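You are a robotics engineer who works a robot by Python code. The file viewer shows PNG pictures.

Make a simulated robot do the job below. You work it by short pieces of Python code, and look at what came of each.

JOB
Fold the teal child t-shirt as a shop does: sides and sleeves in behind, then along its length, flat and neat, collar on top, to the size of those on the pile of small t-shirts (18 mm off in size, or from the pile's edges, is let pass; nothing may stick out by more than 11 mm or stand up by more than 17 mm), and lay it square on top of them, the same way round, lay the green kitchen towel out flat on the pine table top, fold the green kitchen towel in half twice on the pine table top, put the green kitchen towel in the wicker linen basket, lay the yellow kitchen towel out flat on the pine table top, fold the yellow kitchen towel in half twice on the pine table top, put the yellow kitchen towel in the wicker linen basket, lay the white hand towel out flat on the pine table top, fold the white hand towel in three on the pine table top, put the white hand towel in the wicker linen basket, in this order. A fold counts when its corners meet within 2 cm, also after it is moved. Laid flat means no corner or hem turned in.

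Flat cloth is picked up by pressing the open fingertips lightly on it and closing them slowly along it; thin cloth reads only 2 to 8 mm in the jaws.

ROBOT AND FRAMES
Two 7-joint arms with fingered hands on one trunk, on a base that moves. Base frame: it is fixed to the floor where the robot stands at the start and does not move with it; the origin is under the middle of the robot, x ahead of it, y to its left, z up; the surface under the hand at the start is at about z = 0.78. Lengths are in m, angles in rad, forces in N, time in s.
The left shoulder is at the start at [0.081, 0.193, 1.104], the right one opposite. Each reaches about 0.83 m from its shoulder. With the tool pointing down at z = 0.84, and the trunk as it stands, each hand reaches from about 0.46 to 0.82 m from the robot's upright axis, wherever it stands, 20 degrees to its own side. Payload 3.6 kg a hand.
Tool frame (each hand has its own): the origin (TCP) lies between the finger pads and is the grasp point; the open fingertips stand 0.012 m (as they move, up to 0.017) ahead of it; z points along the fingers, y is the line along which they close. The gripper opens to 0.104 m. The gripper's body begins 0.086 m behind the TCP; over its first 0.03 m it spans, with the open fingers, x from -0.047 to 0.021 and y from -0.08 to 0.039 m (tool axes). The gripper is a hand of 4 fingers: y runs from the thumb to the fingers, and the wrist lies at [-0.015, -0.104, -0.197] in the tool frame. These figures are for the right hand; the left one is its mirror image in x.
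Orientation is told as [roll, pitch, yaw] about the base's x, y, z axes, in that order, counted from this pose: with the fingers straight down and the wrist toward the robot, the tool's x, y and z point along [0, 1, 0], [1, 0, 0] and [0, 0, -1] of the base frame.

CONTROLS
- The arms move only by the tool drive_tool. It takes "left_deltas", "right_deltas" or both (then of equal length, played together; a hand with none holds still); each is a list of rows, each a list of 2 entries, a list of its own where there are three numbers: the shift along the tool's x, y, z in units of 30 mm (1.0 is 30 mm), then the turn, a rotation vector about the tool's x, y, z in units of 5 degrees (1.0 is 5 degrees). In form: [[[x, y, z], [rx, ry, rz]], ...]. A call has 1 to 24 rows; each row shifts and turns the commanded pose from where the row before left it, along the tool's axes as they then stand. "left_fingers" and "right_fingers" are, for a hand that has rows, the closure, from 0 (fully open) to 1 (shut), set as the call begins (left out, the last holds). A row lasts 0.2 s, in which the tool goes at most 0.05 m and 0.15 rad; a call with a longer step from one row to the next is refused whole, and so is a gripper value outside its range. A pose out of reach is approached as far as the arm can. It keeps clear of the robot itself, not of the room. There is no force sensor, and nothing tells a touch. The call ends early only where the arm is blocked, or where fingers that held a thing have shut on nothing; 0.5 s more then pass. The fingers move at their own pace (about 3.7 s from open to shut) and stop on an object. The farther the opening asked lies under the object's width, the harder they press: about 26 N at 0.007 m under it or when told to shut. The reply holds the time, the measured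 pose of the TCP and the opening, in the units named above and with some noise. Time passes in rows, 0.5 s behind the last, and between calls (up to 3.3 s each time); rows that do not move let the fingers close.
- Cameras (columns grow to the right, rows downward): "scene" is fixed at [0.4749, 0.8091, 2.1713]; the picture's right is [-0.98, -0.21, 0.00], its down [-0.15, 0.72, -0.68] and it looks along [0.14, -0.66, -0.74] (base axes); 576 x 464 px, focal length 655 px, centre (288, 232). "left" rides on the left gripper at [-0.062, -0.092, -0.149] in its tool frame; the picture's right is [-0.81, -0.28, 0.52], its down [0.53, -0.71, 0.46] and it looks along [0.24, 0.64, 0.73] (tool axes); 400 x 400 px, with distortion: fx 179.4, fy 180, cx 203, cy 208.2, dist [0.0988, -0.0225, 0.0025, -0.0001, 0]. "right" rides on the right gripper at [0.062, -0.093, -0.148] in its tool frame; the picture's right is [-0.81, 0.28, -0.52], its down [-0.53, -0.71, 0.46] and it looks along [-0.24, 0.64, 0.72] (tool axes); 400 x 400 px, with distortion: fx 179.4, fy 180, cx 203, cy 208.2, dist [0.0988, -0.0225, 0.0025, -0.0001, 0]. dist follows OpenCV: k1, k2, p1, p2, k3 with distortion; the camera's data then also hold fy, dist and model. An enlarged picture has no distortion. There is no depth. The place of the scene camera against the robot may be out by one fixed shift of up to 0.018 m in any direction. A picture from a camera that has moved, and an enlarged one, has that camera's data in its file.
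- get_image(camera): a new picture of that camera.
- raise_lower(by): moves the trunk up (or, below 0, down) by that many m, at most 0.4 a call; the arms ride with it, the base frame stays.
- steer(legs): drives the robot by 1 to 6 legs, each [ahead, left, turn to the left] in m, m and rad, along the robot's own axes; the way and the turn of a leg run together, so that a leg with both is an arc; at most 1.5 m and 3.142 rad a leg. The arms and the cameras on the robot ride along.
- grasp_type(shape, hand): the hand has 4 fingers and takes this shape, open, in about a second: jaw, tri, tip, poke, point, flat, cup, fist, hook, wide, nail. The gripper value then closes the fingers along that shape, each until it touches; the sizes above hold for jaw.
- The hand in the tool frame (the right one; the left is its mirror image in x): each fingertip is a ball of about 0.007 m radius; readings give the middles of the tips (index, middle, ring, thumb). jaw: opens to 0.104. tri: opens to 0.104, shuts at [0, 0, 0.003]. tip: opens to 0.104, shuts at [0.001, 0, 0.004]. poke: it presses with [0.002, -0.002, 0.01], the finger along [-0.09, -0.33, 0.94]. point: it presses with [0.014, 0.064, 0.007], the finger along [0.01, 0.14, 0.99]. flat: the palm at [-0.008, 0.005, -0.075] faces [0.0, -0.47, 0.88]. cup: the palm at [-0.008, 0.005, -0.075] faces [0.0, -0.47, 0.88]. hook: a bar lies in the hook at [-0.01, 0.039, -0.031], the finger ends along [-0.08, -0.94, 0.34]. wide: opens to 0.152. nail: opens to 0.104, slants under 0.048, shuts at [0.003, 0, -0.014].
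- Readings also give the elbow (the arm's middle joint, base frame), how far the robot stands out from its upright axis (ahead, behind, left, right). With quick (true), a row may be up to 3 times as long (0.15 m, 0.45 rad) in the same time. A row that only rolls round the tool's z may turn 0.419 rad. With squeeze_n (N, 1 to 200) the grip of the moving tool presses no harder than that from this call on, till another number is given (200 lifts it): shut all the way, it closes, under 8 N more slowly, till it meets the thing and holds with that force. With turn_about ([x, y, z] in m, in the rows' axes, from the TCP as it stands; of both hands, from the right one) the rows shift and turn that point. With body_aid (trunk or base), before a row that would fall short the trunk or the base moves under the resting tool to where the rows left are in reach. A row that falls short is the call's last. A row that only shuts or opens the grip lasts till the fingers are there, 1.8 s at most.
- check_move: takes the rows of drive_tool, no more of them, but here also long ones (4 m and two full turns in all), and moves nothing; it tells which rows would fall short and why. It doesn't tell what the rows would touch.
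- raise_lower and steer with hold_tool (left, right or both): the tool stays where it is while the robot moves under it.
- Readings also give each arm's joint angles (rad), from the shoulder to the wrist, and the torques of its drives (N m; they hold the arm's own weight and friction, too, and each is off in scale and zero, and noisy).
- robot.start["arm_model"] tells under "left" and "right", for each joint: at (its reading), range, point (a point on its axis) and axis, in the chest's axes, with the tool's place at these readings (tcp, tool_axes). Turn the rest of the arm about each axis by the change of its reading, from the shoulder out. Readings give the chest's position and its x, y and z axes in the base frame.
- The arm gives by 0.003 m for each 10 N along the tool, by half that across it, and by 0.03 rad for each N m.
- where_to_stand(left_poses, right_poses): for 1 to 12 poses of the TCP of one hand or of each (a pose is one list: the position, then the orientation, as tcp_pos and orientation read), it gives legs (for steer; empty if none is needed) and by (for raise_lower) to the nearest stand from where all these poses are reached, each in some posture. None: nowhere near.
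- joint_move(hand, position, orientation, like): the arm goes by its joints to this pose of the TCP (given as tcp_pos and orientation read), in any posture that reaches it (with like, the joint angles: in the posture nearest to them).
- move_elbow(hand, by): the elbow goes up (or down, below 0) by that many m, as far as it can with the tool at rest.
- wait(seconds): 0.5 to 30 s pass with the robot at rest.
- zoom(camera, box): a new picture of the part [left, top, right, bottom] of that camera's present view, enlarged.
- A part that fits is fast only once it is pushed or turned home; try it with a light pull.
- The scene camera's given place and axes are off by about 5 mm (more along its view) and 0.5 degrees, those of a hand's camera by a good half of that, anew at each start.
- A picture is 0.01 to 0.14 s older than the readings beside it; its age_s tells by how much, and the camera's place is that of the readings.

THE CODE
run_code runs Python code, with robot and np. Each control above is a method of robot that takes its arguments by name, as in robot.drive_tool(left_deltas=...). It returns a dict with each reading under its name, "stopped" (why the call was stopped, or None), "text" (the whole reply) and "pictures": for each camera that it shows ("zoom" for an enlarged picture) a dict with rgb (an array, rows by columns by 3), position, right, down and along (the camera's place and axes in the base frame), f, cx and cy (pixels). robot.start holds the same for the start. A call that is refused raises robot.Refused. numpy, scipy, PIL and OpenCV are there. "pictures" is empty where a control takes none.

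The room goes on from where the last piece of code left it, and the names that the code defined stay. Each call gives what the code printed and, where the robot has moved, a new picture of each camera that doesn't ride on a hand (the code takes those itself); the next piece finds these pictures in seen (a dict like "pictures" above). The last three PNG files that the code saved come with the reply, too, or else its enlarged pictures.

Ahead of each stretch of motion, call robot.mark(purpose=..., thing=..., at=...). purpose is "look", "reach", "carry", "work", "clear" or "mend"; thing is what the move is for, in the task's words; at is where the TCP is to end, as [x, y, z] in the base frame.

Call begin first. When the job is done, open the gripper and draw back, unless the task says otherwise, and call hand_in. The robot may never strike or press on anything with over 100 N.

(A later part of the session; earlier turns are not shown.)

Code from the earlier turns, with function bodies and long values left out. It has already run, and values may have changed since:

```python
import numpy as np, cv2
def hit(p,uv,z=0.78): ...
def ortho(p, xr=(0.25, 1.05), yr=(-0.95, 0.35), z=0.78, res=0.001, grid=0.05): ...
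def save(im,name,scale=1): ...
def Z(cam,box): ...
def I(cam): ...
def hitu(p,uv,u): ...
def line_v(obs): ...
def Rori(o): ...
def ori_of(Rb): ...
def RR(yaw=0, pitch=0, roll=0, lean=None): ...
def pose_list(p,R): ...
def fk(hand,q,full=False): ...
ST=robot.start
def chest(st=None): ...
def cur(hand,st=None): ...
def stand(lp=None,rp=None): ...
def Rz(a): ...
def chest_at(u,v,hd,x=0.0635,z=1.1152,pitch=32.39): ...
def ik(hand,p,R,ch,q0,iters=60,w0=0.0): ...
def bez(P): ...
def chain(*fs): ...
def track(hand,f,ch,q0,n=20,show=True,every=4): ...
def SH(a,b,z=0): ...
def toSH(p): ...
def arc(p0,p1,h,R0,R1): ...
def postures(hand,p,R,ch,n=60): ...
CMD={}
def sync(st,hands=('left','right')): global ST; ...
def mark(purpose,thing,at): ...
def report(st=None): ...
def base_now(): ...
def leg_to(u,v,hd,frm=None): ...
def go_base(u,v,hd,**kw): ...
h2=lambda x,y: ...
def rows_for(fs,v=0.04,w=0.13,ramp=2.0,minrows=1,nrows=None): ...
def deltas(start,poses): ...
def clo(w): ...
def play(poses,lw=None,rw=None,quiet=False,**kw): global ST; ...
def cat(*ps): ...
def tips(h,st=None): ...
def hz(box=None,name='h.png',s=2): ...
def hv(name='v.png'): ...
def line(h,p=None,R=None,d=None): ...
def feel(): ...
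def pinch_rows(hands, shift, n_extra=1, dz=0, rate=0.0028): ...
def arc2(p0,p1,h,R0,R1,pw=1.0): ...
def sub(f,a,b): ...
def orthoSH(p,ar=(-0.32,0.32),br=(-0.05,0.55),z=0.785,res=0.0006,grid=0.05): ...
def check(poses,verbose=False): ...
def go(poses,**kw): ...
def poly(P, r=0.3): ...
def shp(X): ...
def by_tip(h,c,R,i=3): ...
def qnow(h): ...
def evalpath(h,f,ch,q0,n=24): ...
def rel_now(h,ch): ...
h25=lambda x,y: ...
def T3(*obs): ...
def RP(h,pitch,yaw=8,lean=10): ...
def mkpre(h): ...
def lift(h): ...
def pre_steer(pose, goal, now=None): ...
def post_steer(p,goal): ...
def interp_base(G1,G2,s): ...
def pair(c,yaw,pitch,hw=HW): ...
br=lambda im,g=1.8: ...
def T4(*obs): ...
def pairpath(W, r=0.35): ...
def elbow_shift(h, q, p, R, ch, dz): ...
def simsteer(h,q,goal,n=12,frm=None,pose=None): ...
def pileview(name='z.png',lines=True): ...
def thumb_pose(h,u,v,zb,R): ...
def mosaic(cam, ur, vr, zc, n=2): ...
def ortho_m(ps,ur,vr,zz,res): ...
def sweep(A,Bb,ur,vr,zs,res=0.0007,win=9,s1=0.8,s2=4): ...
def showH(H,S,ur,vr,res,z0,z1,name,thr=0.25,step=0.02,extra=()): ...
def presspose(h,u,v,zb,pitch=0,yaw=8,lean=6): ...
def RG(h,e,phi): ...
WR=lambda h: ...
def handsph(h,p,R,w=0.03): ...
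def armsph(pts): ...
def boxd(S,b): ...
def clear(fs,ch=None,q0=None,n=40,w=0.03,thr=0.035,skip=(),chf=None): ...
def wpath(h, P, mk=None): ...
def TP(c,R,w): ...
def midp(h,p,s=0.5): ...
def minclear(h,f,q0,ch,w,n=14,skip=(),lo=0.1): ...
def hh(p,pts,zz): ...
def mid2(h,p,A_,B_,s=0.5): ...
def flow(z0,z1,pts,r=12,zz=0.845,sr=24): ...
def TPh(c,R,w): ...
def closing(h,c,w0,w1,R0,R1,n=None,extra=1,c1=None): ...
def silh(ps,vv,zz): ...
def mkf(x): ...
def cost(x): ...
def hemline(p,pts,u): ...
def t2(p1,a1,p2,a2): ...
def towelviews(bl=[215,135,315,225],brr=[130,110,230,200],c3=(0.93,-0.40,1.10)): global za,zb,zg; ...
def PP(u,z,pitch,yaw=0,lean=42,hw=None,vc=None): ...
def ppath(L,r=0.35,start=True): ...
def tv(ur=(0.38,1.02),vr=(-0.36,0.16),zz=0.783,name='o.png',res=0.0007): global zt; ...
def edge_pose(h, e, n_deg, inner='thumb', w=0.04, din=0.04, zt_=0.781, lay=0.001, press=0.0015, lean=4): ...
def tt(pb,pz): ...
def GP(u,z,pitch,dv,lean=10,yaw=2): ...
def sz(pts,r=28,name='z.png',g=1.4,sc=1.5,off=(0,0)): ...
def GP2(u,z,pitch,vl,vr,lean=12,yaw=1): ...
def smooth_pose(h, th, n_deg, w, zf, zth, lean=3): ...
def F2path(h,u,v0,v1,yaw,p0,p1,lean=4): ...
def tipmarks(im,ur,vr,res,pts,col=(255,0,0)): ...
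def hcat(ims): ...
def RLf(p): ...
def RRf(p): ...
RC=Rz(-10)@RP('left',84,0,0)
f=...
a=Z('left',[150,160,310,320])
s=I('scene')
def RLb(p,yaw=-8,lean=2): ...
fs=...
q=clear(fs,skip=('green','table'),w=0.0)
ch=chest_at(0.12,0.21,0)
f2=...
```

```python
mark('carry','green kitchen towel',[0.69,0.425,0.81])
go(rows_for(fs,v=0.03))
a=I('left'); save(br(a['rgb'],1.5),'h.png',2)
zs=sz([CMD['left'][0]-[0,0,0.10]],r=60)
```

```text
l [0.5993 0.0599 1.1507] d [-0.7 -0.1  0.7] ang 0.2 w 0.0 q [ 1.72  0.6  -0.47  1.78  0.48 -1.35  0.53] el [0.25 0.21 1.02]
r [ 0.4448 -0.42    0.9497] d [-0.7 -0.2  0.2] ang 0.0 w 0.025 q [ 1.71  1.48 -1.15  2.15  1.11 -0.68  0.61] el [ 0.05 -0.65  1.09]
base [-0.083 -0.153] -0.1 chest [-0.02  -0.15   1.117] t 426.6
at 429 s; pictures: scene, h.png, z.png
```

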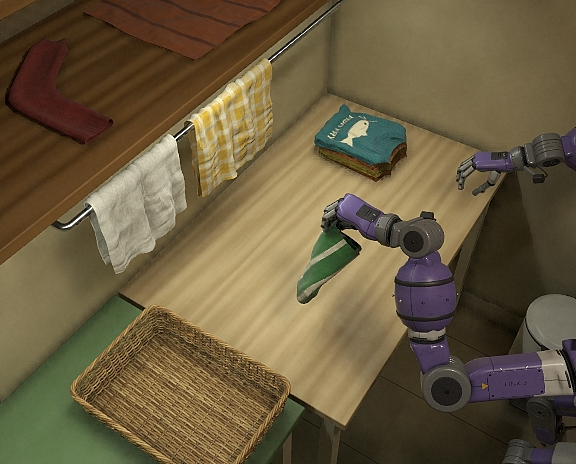

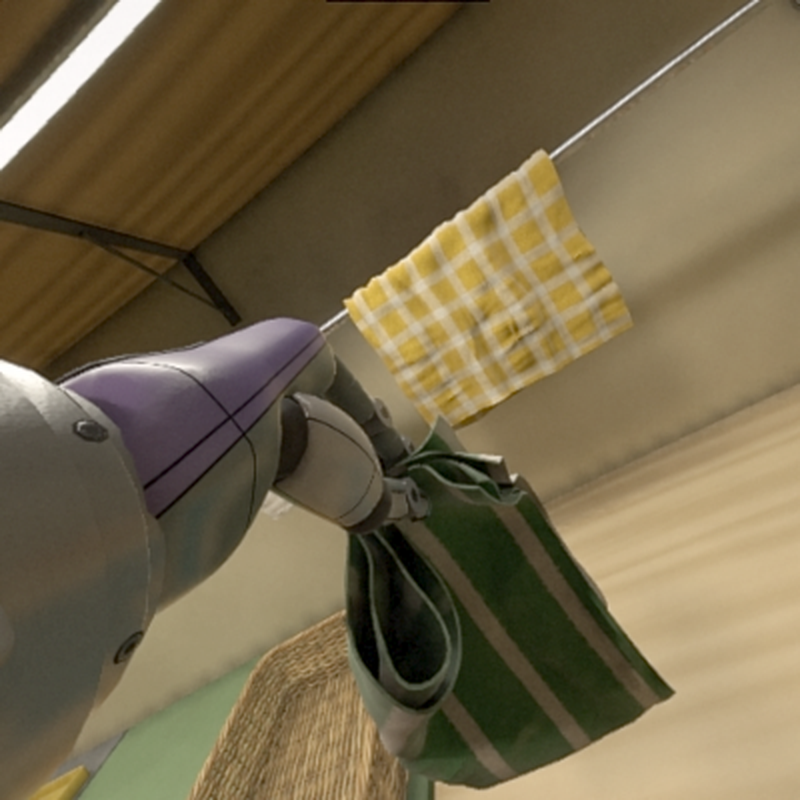

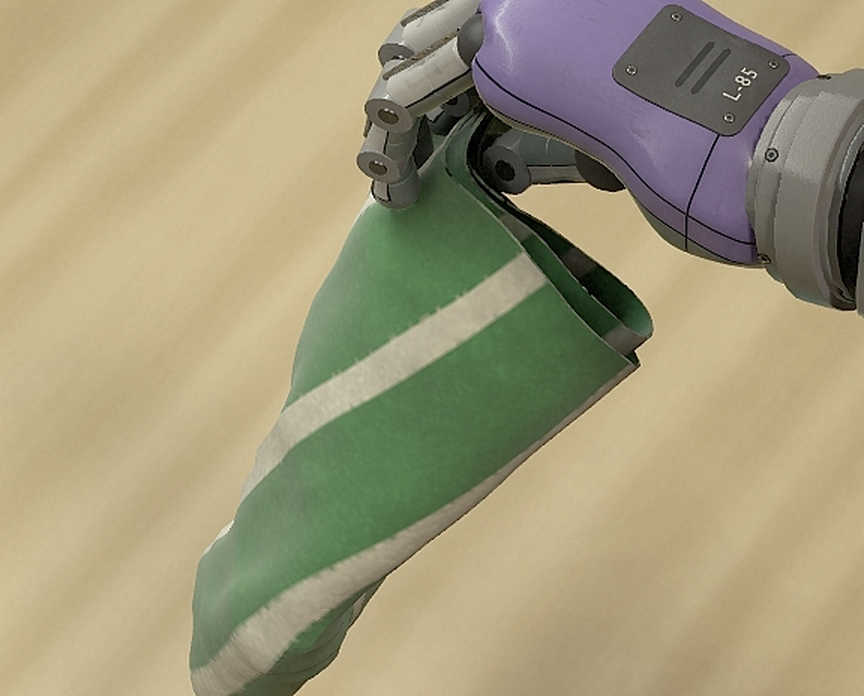

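```python
go_base(0.11,0.215,0)
a=I('left'); b=I('right'); save(br(np.hstack([a['rgb'],b['rgb']]),1.4),'h.png',2)
s=I('scene')
zb=Z('scene',[55,290,305,464])
save(hcat([br(ortho(zb,(0.50,1.0),(0.25,0.66),zz,0.0007,0.05),1.3) for zz in (0.88,0.787)]),'o.png',1.2)
```

```text
l [0.7976 0.4153 1.1506] d [0. 0. 0.] ang 0.0 w 0.0 q [ 1.72  0.6  -0.47  1.78  0.48 -1.35  0.53] el [0.45 0.57 1.02]
r [ 0.6407 -0.0633  0.9497] d [0. 0. 0.] ang 0.0 w 0.025 q [ 1.71  1.48 -1.15  2.15  1.11 -0.68  0.61] el [ 0.25 -0.29  1.09]
base [0.113 0.214] -0.1 chest [0.177 0.209 1.117] t 432.5
at 433 s; pictures: scene, h.png, o.png
```

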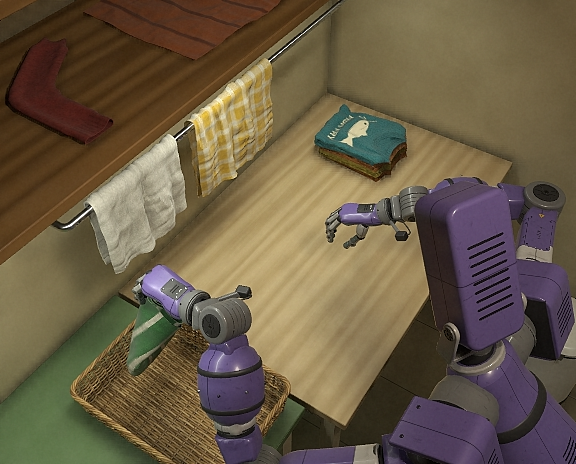

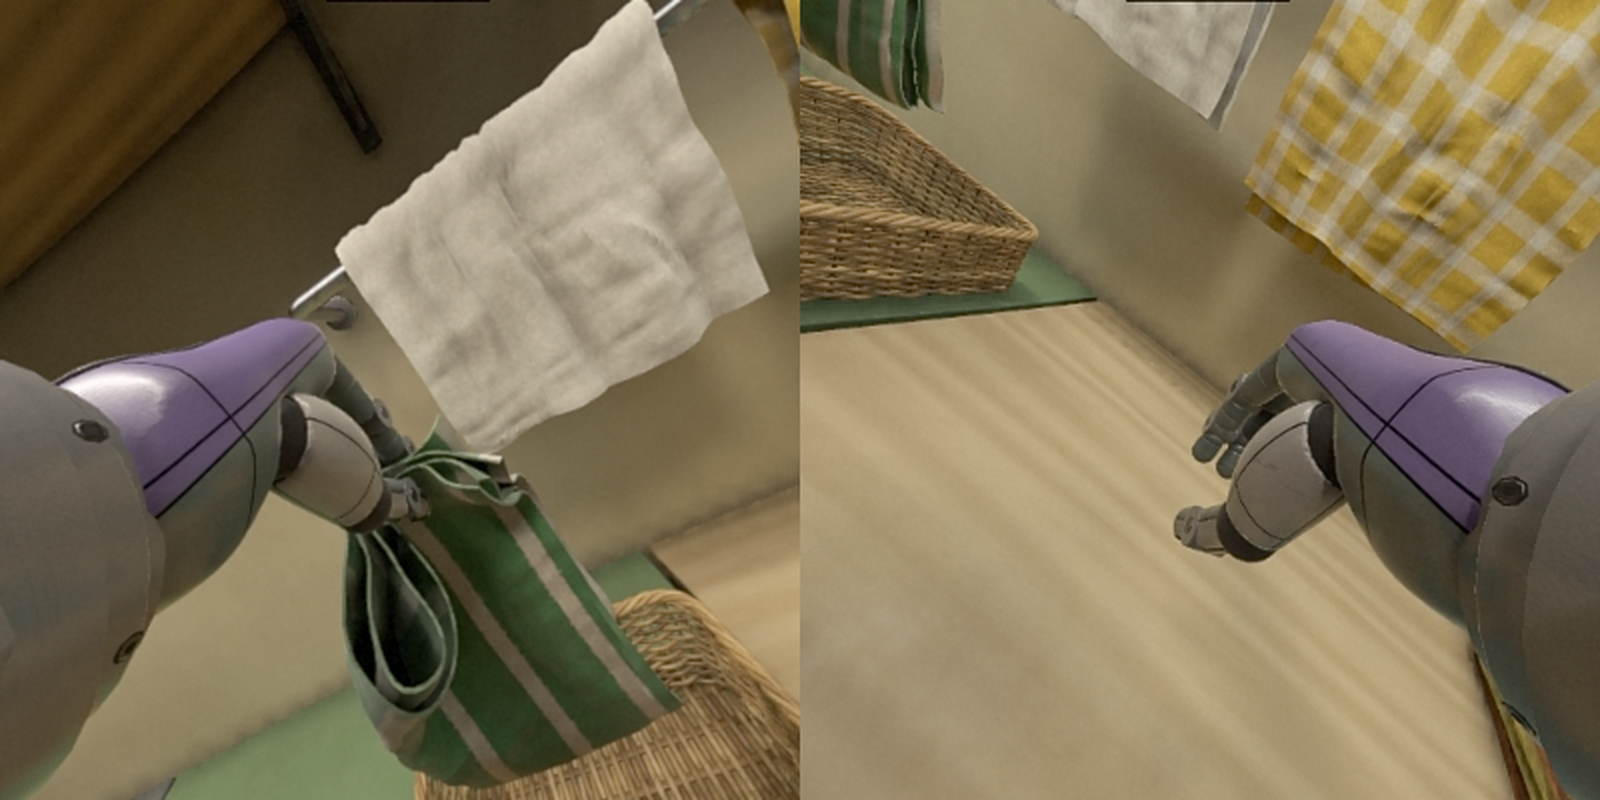

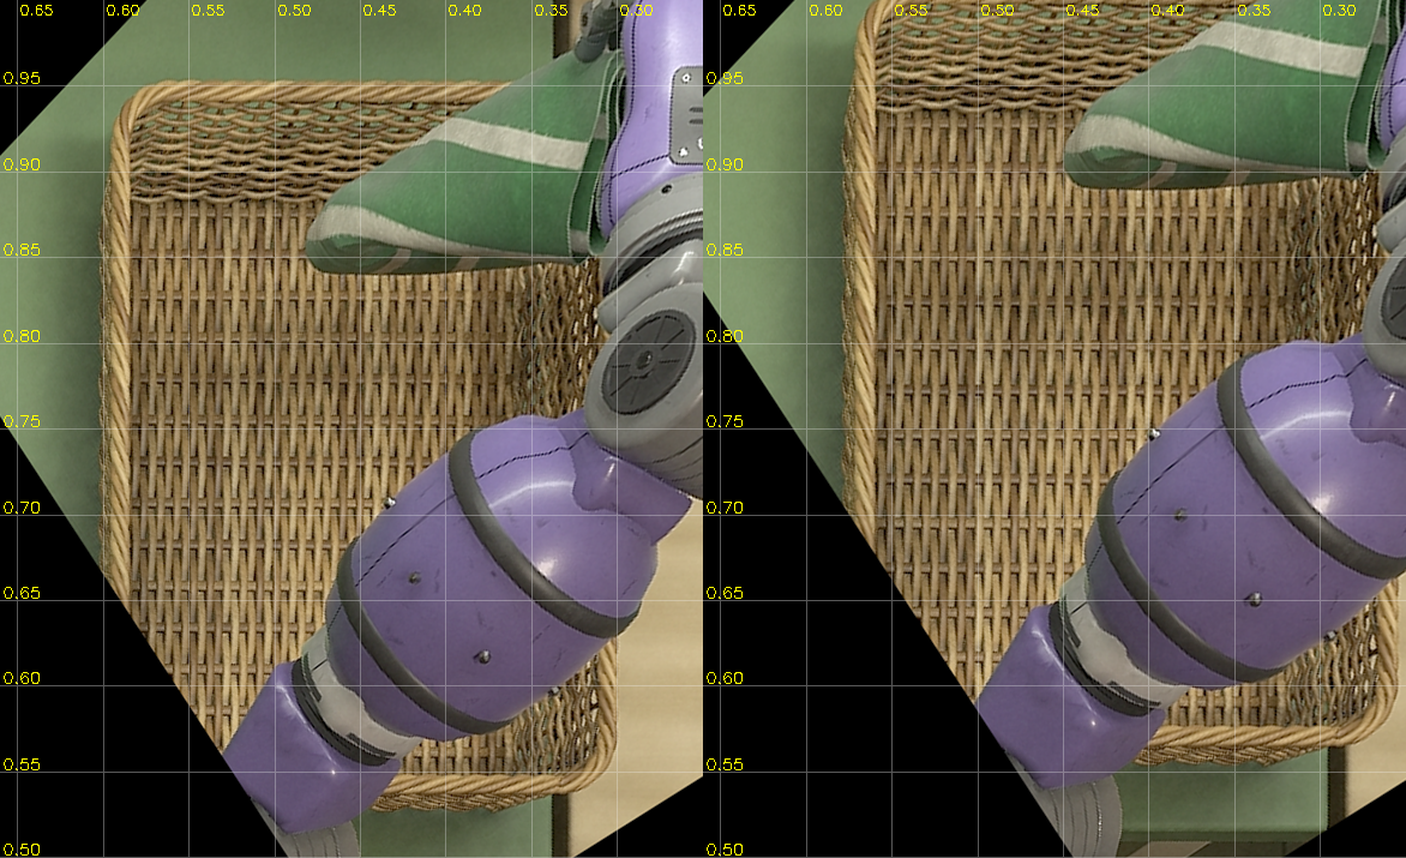

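```python
print(T4((a,(680/2,706/2)),(b,((915-800)/2,108/2))))
P1=(np.array([0.885,0.435,1.06]),RLb(34,0)); P2=(np.array([0.882,0.435,1.005]),RLb(34,0)); P3=(np.array([0.77,0.428,0.893]),RLb(34,0)); P4=(np.array([0.697,0.42,0.814]),RLb(20,0,8))
f1={'left':poly([CMD['left'],P1,P2,P3],0.35)}
q=clear(f1,skip=('green',),w=0.0,thr=0.05)
clear({'left':bez([P3,P4])},q0=q,skip=('green',),w=0.0,thr=0.05)
go(rows_for(f1,v=0.024))
a=I('left'); b=I('right'); save(br(np.hstack([a['rgb'],b['rgb']]),1.4),'h.png',2)
zs=sz([[0.80,0.45,0.83]],r=62)
```

```text
(array([0.8159, 0.359 , 0.9494]), [[-0.9, -3.9], [-2.3, 0.0]])
left err 0.0 margin 0.61 (1.0, 4) q [ 1.06  0.68 -0.44  1.9   0.18 -0.94  0.7 ] el [0.34 0.59 0.9 ] | white 0.035@0.40#4, bskN 0.036@1.00#14
left err 0.0 margin 0.51 (1.0, 4) q [ 0.88  0.78 -0.43  2.    0.37 -0.99  0.74] el [0.29 0.61 0.89] | bskR 0.045@1.00#12, bskN 0.015@1.00#12
l [0.7699 0.4281 0.8934] d [-0.1  0.1  0.4] ang 0.4 w 0.0 q [ 1.05  0.67 -0.43  1.9   0.18 -0.93  0.69] el [0.34 0.58 0.9 ]
r [ 0.6408 -0.0628  0.9498] d [0.1 0.5 0.1] ang 0.0 w 0.025 q [ 1.71  1.48 -1.15  2.15  1.11 -0.68  0.61] el [ 0.25 -0.29  1.09]
base [0.113 0.215] -0.1 chest [0.177 0.209 1.117] t 436.8
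at 437 s; pictures: scene, h.png, z.png
```

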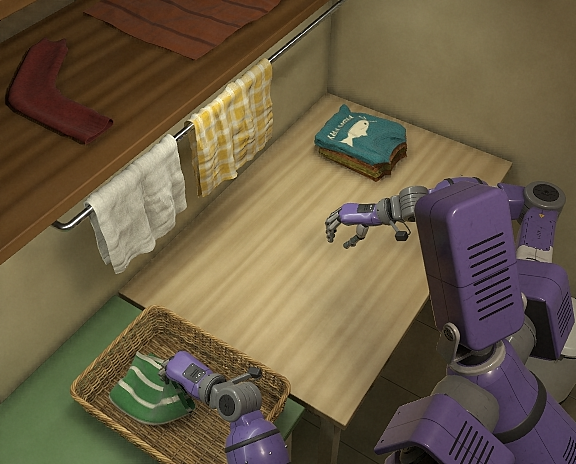

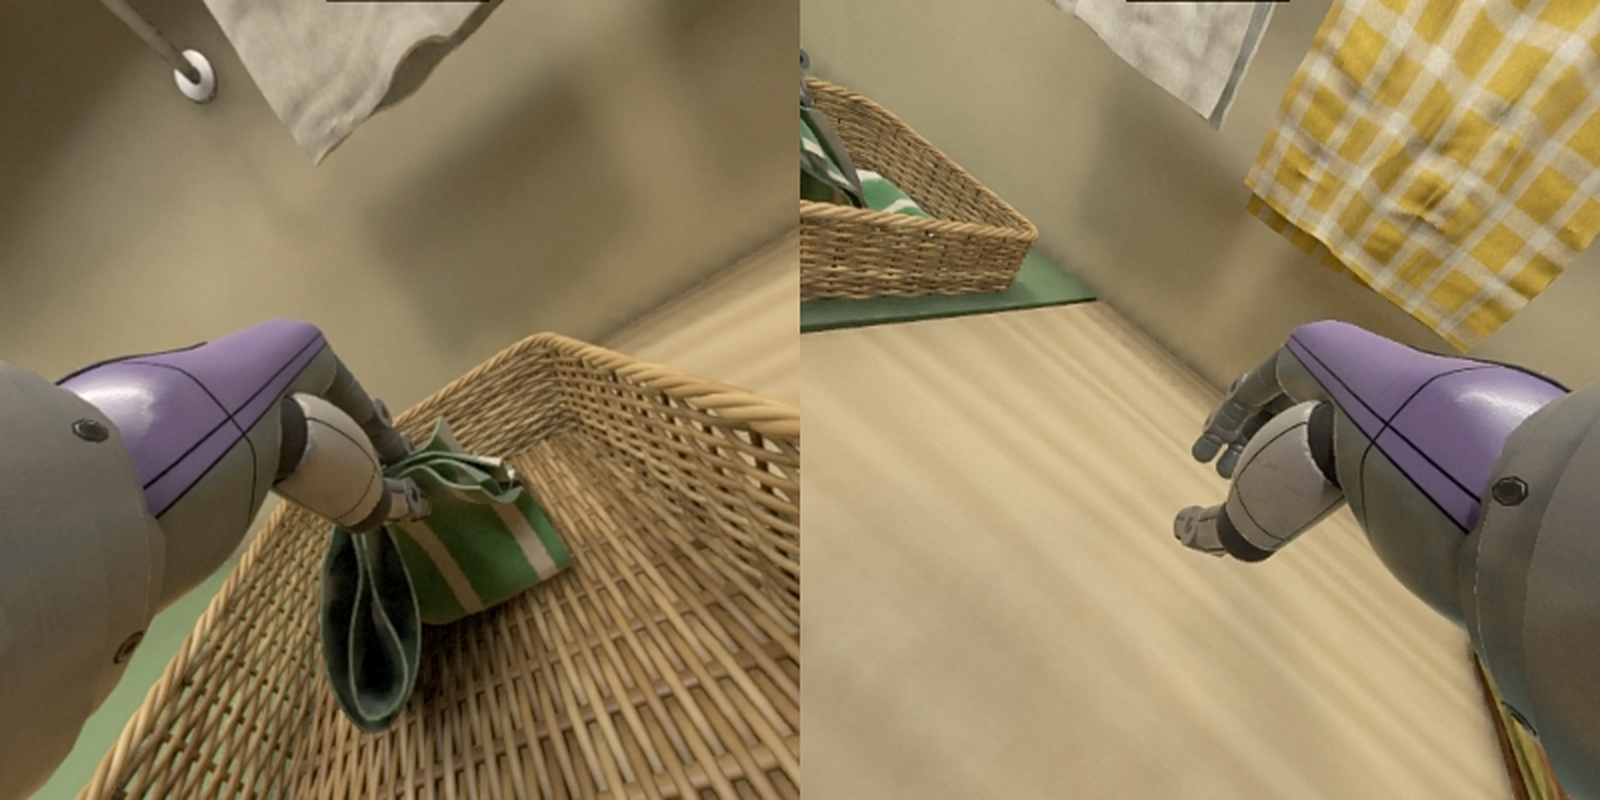

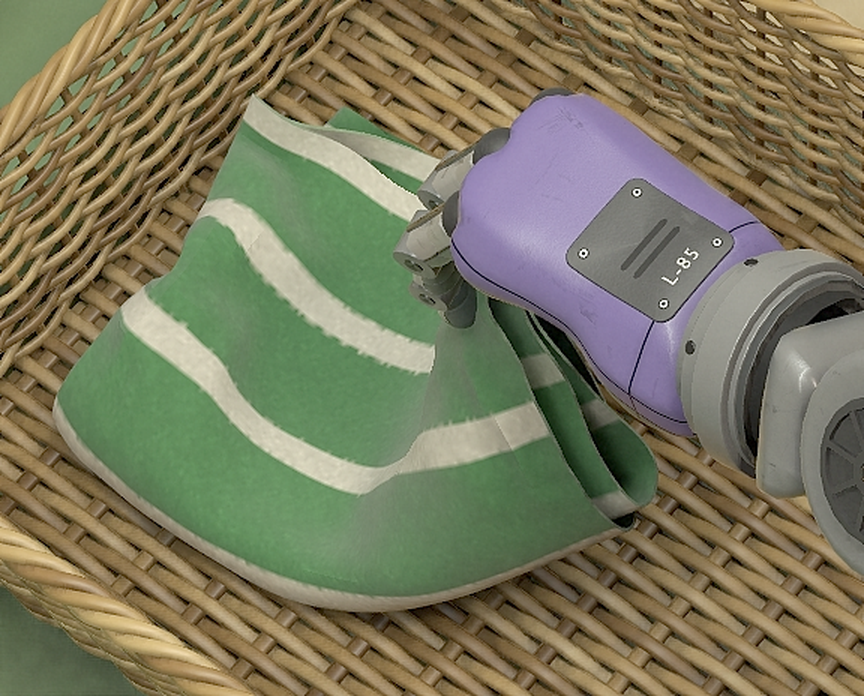

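```python
P3b=(np.array([0.728,0.416,0.853]),RLb(30,0,4)); P4=(np.array([0.694,0.408,0.817]),RLb(20,0,8))
f1={'left':poly([CMD['left'],P3b,P4],0.4)}
q=clear(f1,skip=('green',),w=0.0,thr=0.05)
go(rows_for(f1,v=0.016))
a=Z('left',[100,160,340,400]); save(br(a['rgb'],1.4),'h.png',2)
zs=sz([[0.79,0.45,0.80]],r=62)
```

```text
left err 0.0 margin 0.48 (1.0, 4) q [ 0.88  0.74 -0.43  2.03  0.34 -1.03  0.74] el [0.3  0.6  0.89] | bskR 0.038@1.00#12, bskN 0.018@1.00#12
l [0.6934 0.4085 0.8172] d [-0.6  0.5  0.2] ang 0.3 w 0.0 q [ 0.88  0.74 -0.43  2.03  0.34 -1.03  0.75] el [0.3  0.6  0.89]
r [ 0.6408 -0.0628  0.9497] d [0.1 0.5 0. ] ang 0.1 w 0.025 q [ 1.71  1.48 -1.15  2.15  1.11 -0.68  0.61] el [ 0.25 -0.29  1.09]
base [0.113 0.215] -0.1 chest [0.177 0.209 1.117] t 439.3
at 439 s; pictures: scene, h.png, z.png
```

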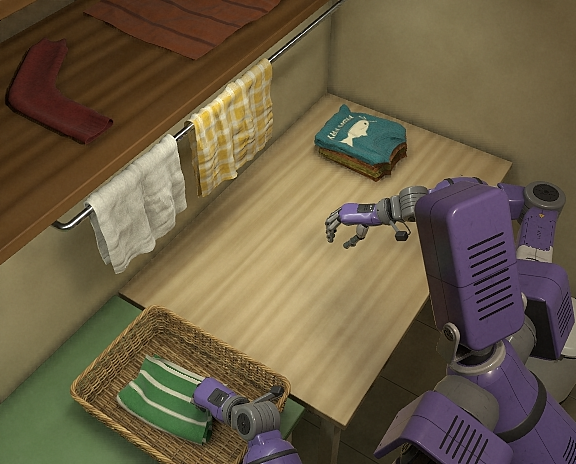

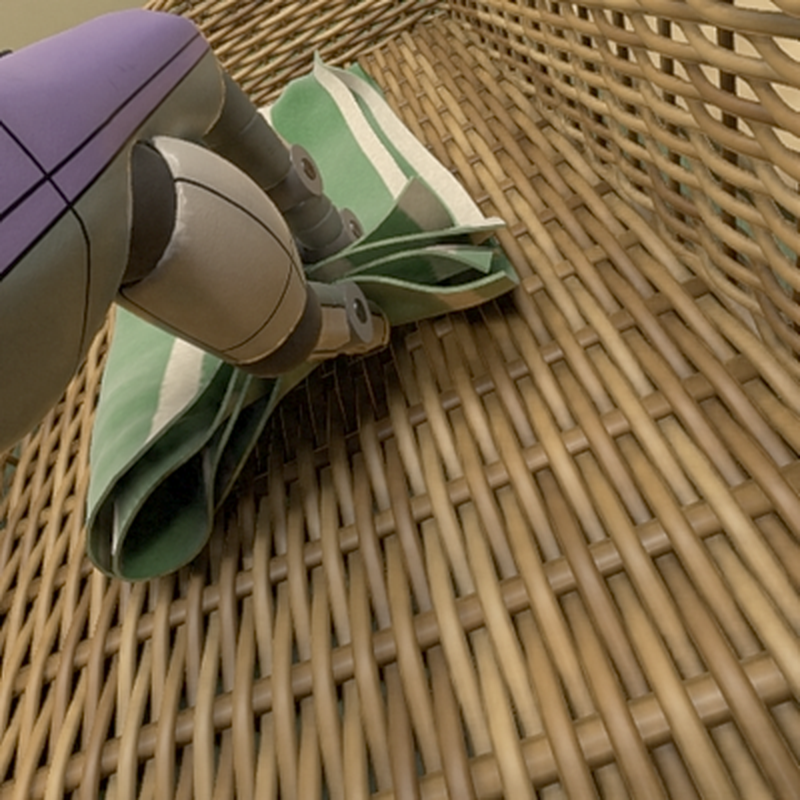

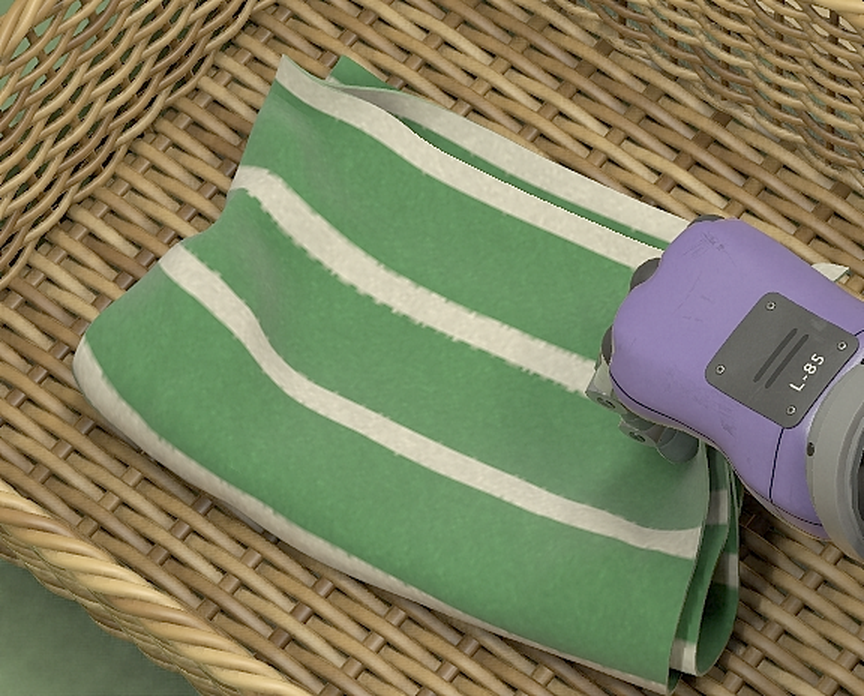

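```python
a2=Z('left',[175,165,235,225]); z2=sz([[0.885,0.39,0.80]],r=12,sc=1.5)[0]; save(br(a2['rgb'],1.4),'h.png',2)
print(T4((a,(317/2,52/2)),(zs[0],(283/1.5,55/1.5))),T4((a,(358/2,63/2)),(zs[0],(343/1.5,57/1.5))))
```

```text
(array([0.9006, 0.3984, 0.8158]), [[0.2, -0.3], [-0.2, 0.7]]) (array([0.8912, 0.381 , 0.8009]), [[-0.2, 0.3], [0.2, -0.6]])
at 439 s; pictures: z.png, h.png
```

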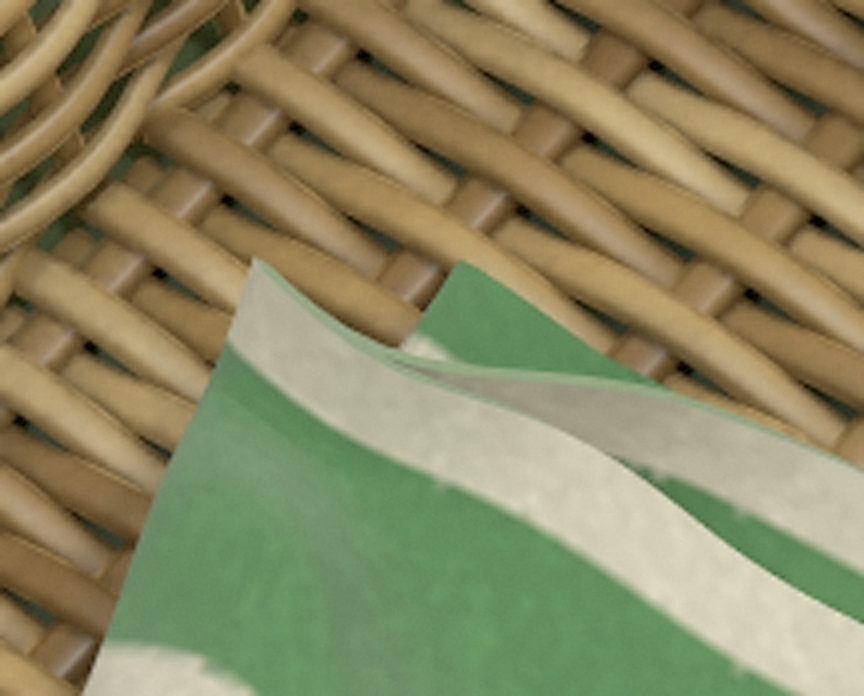

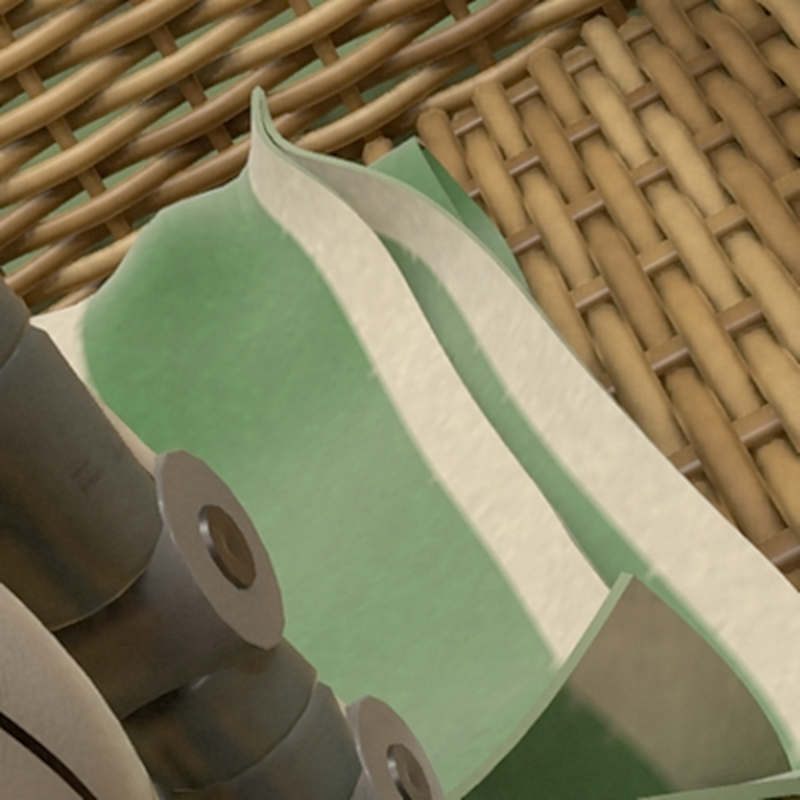

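```python
p,R=CMD['left']; c=p+R@np.array([0,-0.012,0.004])
mark('clear','green kitchen towel',[0.67,0.41,0.86])
go({'left':closing('left',c,0.008,0.034,R,R,extra=0,c1=c+[-0.006,0,-0.003])},lw=0.034,quiet=True)
p,R=CMD['left']
f1={'left':poly([CMD['left'],(p+[-0.04,0,0.003],R),(p+[-0.045,0,0.055],RLb(18,0,6))],0.4)}
q=clear(f1,skip=('green',),w=0.034,thr=0.05)
go(rows_for(f1,v=0.016))
a=Z('left',[130,160,330,360]); save(br(a['rgb'],1.4),'h.png',2)
zs=sz([[0.79,0.45,0.80]],r=62)
```

```text
left err 0.0 margin 0.27 (1.0, 4) q [ 0.92  0.82 -0.39  2.24  0.42 -1.28  0.79] el [0.3  0.62 0.91] | bskR 0.038@0.00#12, bskN 0.008@0.62#9
l [0.6551 0.4079 0.8727] d [-0.3  0.1  0.3] ang 0.2 w 0.0335 q [ 0.92  0.82 -0.39  2.24  0.42 -1.27  0.8 ] el [0.3  0.62 0.91]
r [ 0.6409 -0.0628  0.9497] d [0.2 0.5 0. ] ang 0.1 w 0.025 q [ 1.71  1.48 -1.15  2.15  1.11 -0.68  0.61] el [ 0.25 -0.29  1.09]
base [0.113 0.215] -0.1 chest [0.177 0.209 1.117] t 442.8
at 443 s; pictures: scene, h.png, z.png
```

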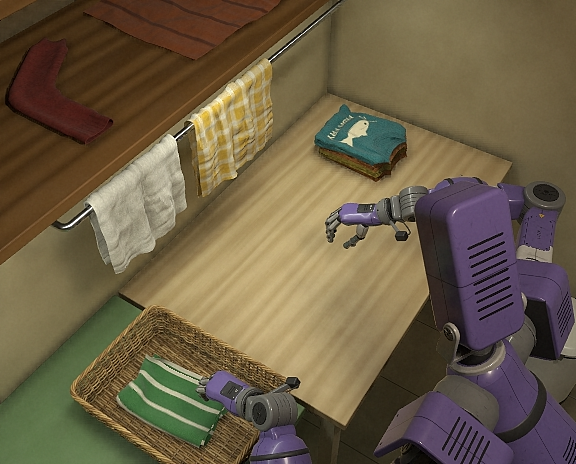

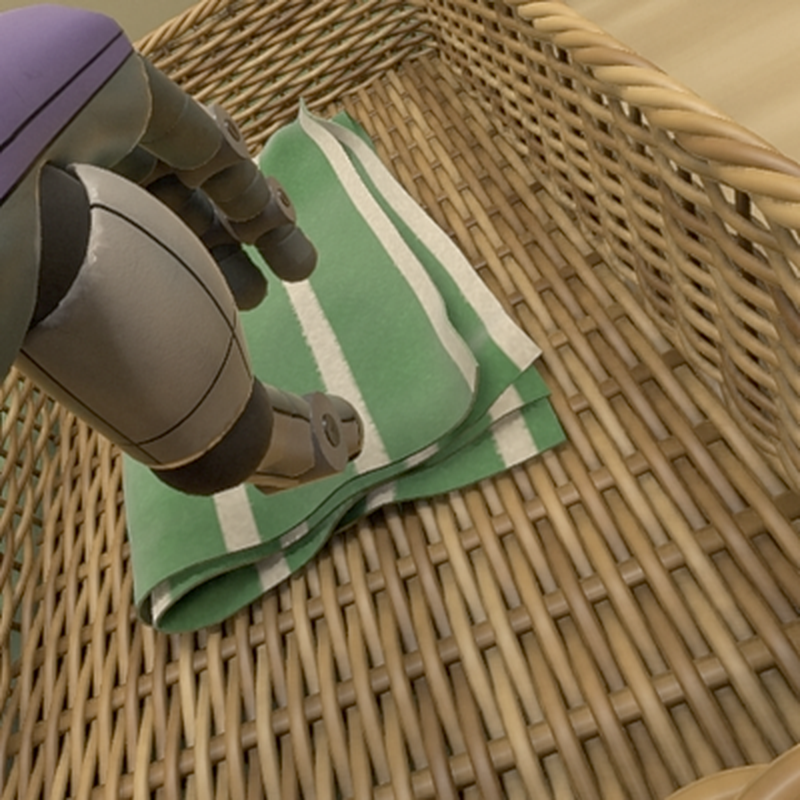

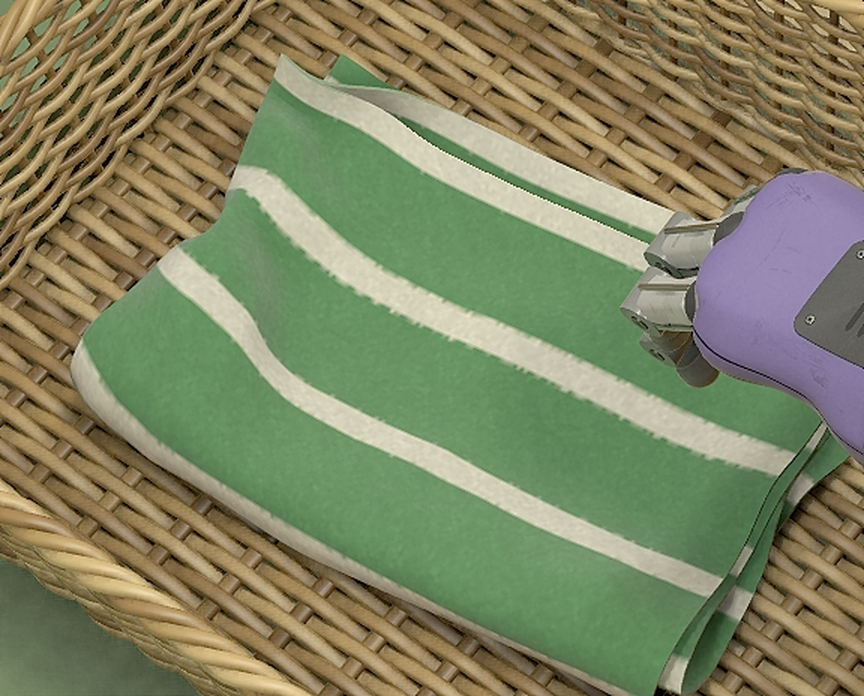

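```python
aP=a
for nm,px,zs_ in [('bottom',(566,440),(0.787,0.792)),('second',(548,397),(0.792,0.80)),('inner',(541,353),(0.795,0.805)),('top',(478,378),(0.80,0.81,0.82))]:
    print(nm,[hit(a,np.array([px])/2,zz).round(4)[0].tolist() for zz in zs_])
print('floor via scene/left',T4((a,(160/2,630/2)),(zs[0],(690/1.5,694/1.5))))
b2=Z('right',[0,40,120,160]); save(br(b2['rgb'],1.4),'r.png',2)
zs2=sz([[0.675,0.38,0.80]],r=24)
```

```text
bottom [[0.6581, 0.3619, 0.787], [0.6547, 0.3619, 0.792]]
second [[0.6707, 0.3603, 0.792], [0.6646, 0.3603, 0.8]]
inner [[0.6847, 0.3554, 0.795], [0.6762, 0.3557, 0.805]]
top [[0.6825, 0.3767, 0.8], [0.6739, 0.3759, 0.81], [0.6653, 0.375, 0.82]]
floor via scene/left (array([0.6476, 0.4982, 0.801 ]), [[-0.0, 1.4], [-0.9, -1.3]])
at 443 s; pictures: r.png, z.png
```

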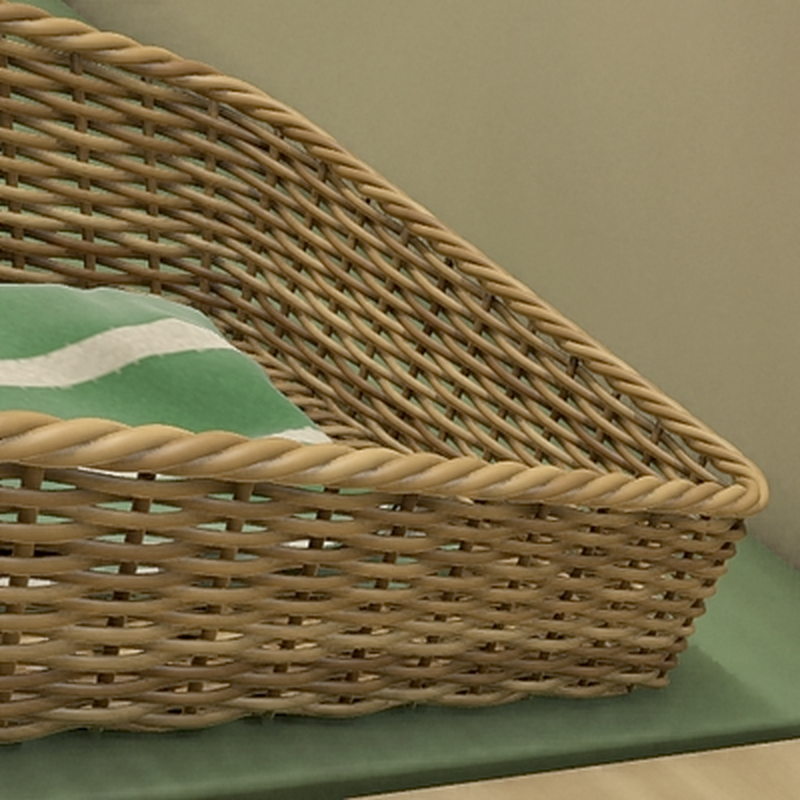

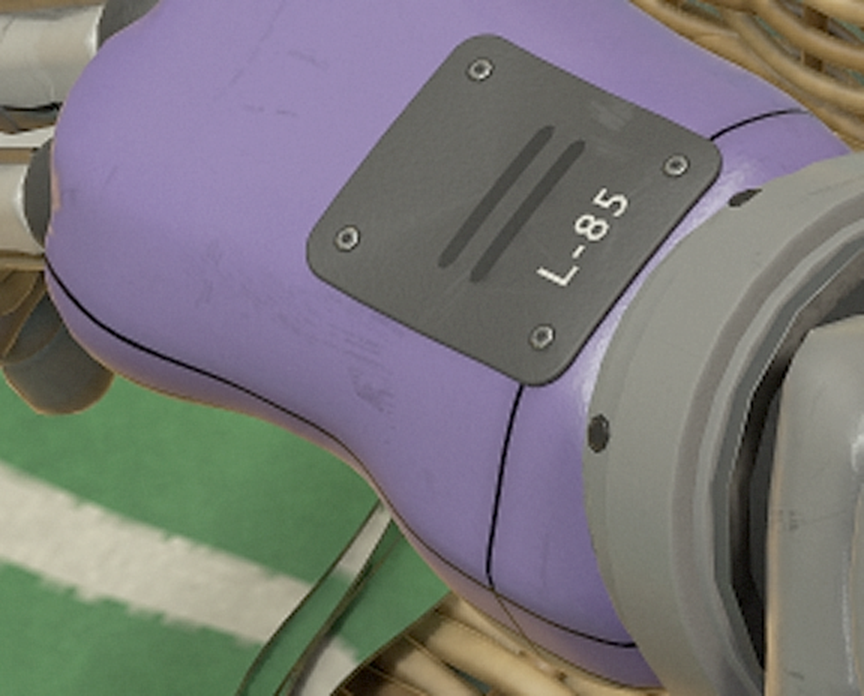

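```python
Rn=RLb(1,0,3)
cn=[np.array([0.697,0.394,0.835]),np.array([0.695,0.392,0.807]),np.array([0.672,0.373,0.8055]),np.array([0.671,0.372,0.8005])]
fn={'left':poly([CMD['left']]+[TPh(c,Rn,0.034) for c in cn],0.35)}
q=clear(fn,skip=('green',),w=0.034,thr=0.04)
Rf=RLb(8,-12,2)
def IP(c,R,w): return (np.array(c)-R@np.array([-0.006,w/2+0.0075,0.004]),R)
cf=[np.array([0.86,0.43,0.85]),np.array([0.886,0.424,0.814]),np.array([0.889,0.400,0.810]),np.array([0.889,0.398,0.804])]
ff={'left':poly([TPh(cn[-1],Rn,0.034),TPh(cn[-1]+[0.005,0.003,0.045],Rn,0.034)]+[IP(c,Rf,0.012) for c in cf],0.35)}
clear(ff,q0=q,skip=('green',),w=0.02,thr=0.04)
mark('work','green kitchen towel',[0.695,0.372,0.803])
go(rows_for(fn,v=0.014))
a=Z('left',[150,200,300,350]); save(br(a['rgb'],1.5),'h.png',2); print(tips('left').round(4))
```

```text
left err 0.0 margin 0.27 (0.0, 4) q [ 1.18  0.6  -0.6   1.85  0.48 -1.43  0.69] el [0.37 0.56 0.9 ] | bskR 0.035@1.00#6, bskN 0.028@1.00#14
left err 0.0 margin 0.5 (0.12, 6) q [ 1.6   0.34 -0.61  0.82  0.75 -0.91 -0.04] el [0.47 0.49 0.97] | bskR 0.035@0.00#6, bskN 0.028@0.00#14, bskF 0.016@0.90#5
l [0.6955 0.3725 0.8042] d [-0.2  0.4  0.3] ang 0.1 w 0.0335 q [ 1.17  0.59 -0.59  1.86  0.48 -1.44  0.68] el [0.37 0.56 0.9 ]
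r [ 0.6408 -0.0628  0.9498] d [0.1 0.5 0.1] ang 0.1 w 0.025 q [ 1.71  1.48 -1.15  2.15  1.11 -0.68  0.61] el [ 0.25 -0.29  1.09]
base [0.113 0.215] -0.1 chest [0.177 0.209 1.117] t 445.9
[[0.7198 0.367  0.8007]
 [0.72   0.383  0.7997]
 [0.7209 0.399  0.8031]
 [0.6704 0.3732 0.8007]]
at 446 s; pictures: scene, h.png
```

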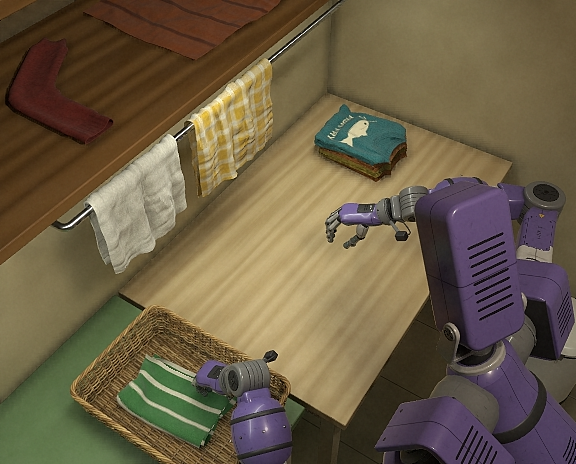

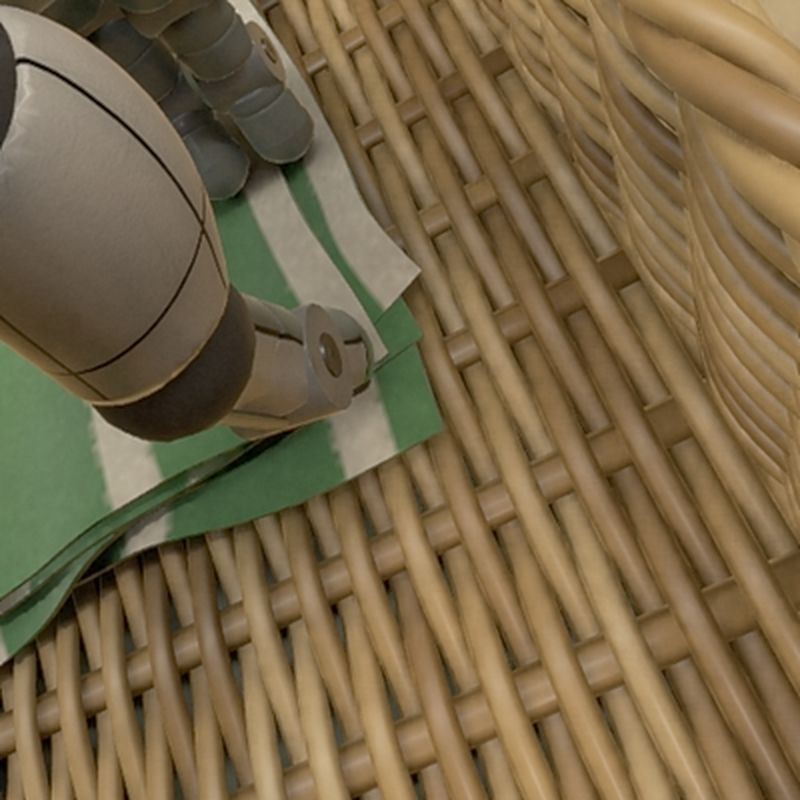

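```python
print('bottom',T4((a,(443/2,428/2)),(aP,(566/2,440/2))),'second',T4((a,(421/2,338/2)),(aP,(548/2,397/2))))
for nm,px in [('bottom',(443,428)),('second',(421,338)),('inner',(421,270)),('top',(386,358))]:
    print(nm,[hit(a,np.array([px])/2,zz).round(4)[0].tolist() for zz in (0.788,0.794,0.80)])
print('inner',T4((a,(421/2,270/2)),(aP,(541/2,353/2))))
save(br(ortho(a,(0.63,0.75),(0.33,0.45),0.792,0.0002,0.01),1.4),'o.png',1.3); feel()
```

```text
bottom (array([0.6579, 0.3617, 0.787 ]), [[-0.8, -0.2], [0.5, 0.1]]) second (array([0.675 , 0.3599, 0.7858]), [[-1.6, -0.5], [1.0, 0.3]])
bottom [[0.6574, 0.3612, 0.788], [0.6553, 0.3596, 0.794], [0.6532, 0.3581, 0.8]]
second [[0.6736, 0.3588, 0.788], [0.6709, 0.3573, 0.794], [0.6682, 0.3559, 0.8]]
inner [[0.6855, 0.3538, 0.788], [0.6824, 0.3525, 0.794], [0.6793, 0.3512, 0.8]]
top [[0.6733, 0.3664, 0.788], [0.6706, 0.3647, 0.794], [0.668, 0.3629, 0.8]]
inner (array([0.6838, 0.354 , 0.7941]), [[-5.0, -1.3], [3.0, 0.9]])
l tips [[-5.3, 24.2, 4.2], [10.8, 24.3, 4.4], [26.6, 25.3, 0.2], [0.8, -25.2, 3.0]] tq [12.18, 3.11, 4.03, 3.72, -0.02, 0.53, 0.04] tipz [0.7937 0.7927 0.7961 0.7937]
r tips [[6.4, 19.7, 4.1], [-10.9, 20.3, 3.8], [-27.1, 21.7, 0.1], [-0.3, -20.9, 2.6]] tq [6.99, 3.82, 5.46, 1.13, -0.21, 0.79, 0.13] tipz [0.9459 0.9451 0.9479 0.9334]
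at 446 s; pictures: o.png
```

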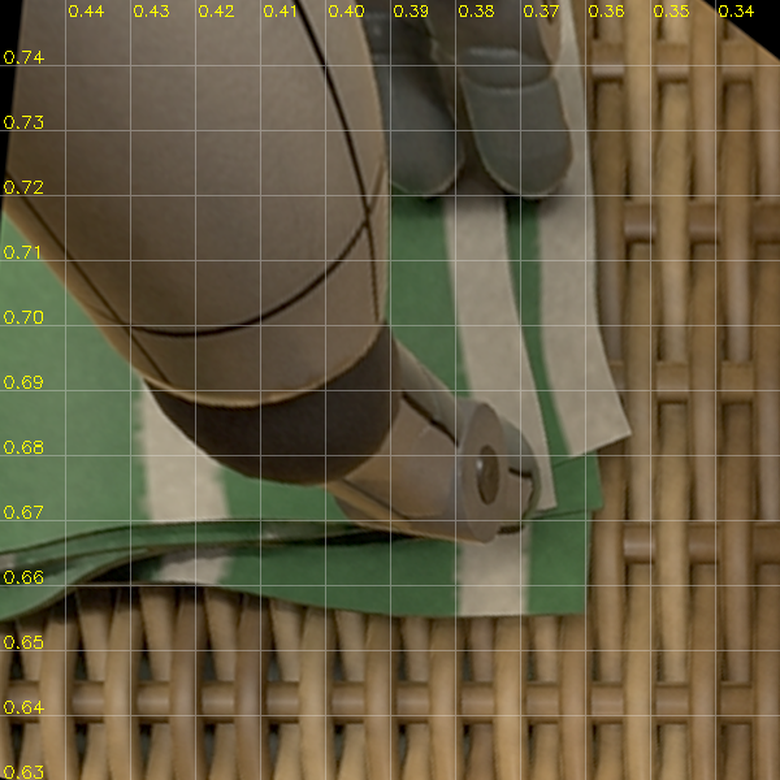

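```python
Rd=RLb(-7,0,2)
c0=np.array([0.716,0.3585,0.7965])
fd={'left':poly([CMD['left'],IP(c0+[0.002,0.004,0.014],Rd,0.034),IP(c0,Rd,0.034)],0.4)}
clear(fd,skip=('green',),w=0.034,thr=0.04)
go(rows_for(fd,v=0.01)); feel()
go(rows_for({'left':line('left',d=[-0.013,0.0,0])},v=0.004))
a=Z('left',[150,200,300,350]); save(br(a['rgb'],1.5),'h.png',2)
save(br(ortho(a,(0.63,0.75),(0.33,0.45),0.79,0.0002,0.01),1.4),'o.png',1.3)
zs=sz([[0.79,0.45,0.80]],r=62)
```

```text
left err 0.0 margin 0.42 (0.62, 6) q [ 1.26  0.53 -0.62  1.76  0.55 -1.57  0.65] el [0.39 0.54 0.91] | bskR 0.026@1.00#6, bskN 0.028@0.00#14
l [0.6925 0.3651 0.8052] d [0.4 0.5 2. ] ang 0.3 w 0.0335 q [ 1.26  0.53 -0.62  1.76  0.55 -1.57  0.65] el [0.39 0.55 0.91]
r [ 0.6407 -0.0627  0.9499] d [-0.   0.6  0.2] ang 0.1 w 0.025 q [ 1.71  1.48 -1.15  2.15  1.11 -0.68  0.61] el [ 0.25 -0.29  1.09]
base [0.113 0.215] -0.1 chest [0.177 0.21  1.117] t 447.4
l tips [[-6.4, 23.9, 3.9], [11.4, 23.2, 2.5], [26.6, 25.3, 0.2], [0.8, -25.2, 3.0]] tq [10.96, 2.61, 2.7, 3.46, 0.52, 0.15, 0.1] tipz [0.7918 0.7926 0.7941 0.7981]
r tips [[6.4, 19.7, 4.1], [-10.9, 20.3, 3.8], [-27.1, 21.7, 0.1], [-0.3, -20.9, 2.6]] tq [6.74, 4.09, 5.53, 1.16, -0.2, 0.77, 0.12] tipz [0.9461 0.9452 0.948  0.9335]
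l [0.6801 0.3638 0.8062] d [ 0.9 -0.9  3. ] ang 0.6 w 0.0339 q [ 1.23  0.55 -0.61  1.82  0.55 -1.58  0.67] el [0.39 0.55 0.91]
r [ 0.6407 -0.0629  0.9498] d [-0.1  0.4  0.1] ang 0.0 w 0.025 q [ 1.71  1.48 -1.15  2.15  1.11 -0.68  0.61] el [ 0.25 -0.29  1.09]
base [0.113 0.215] -0.1 chest [0.177 0.209 1.117] t 449.1
at 449 s; pictures: scene, h.png, o.png, z.png
```

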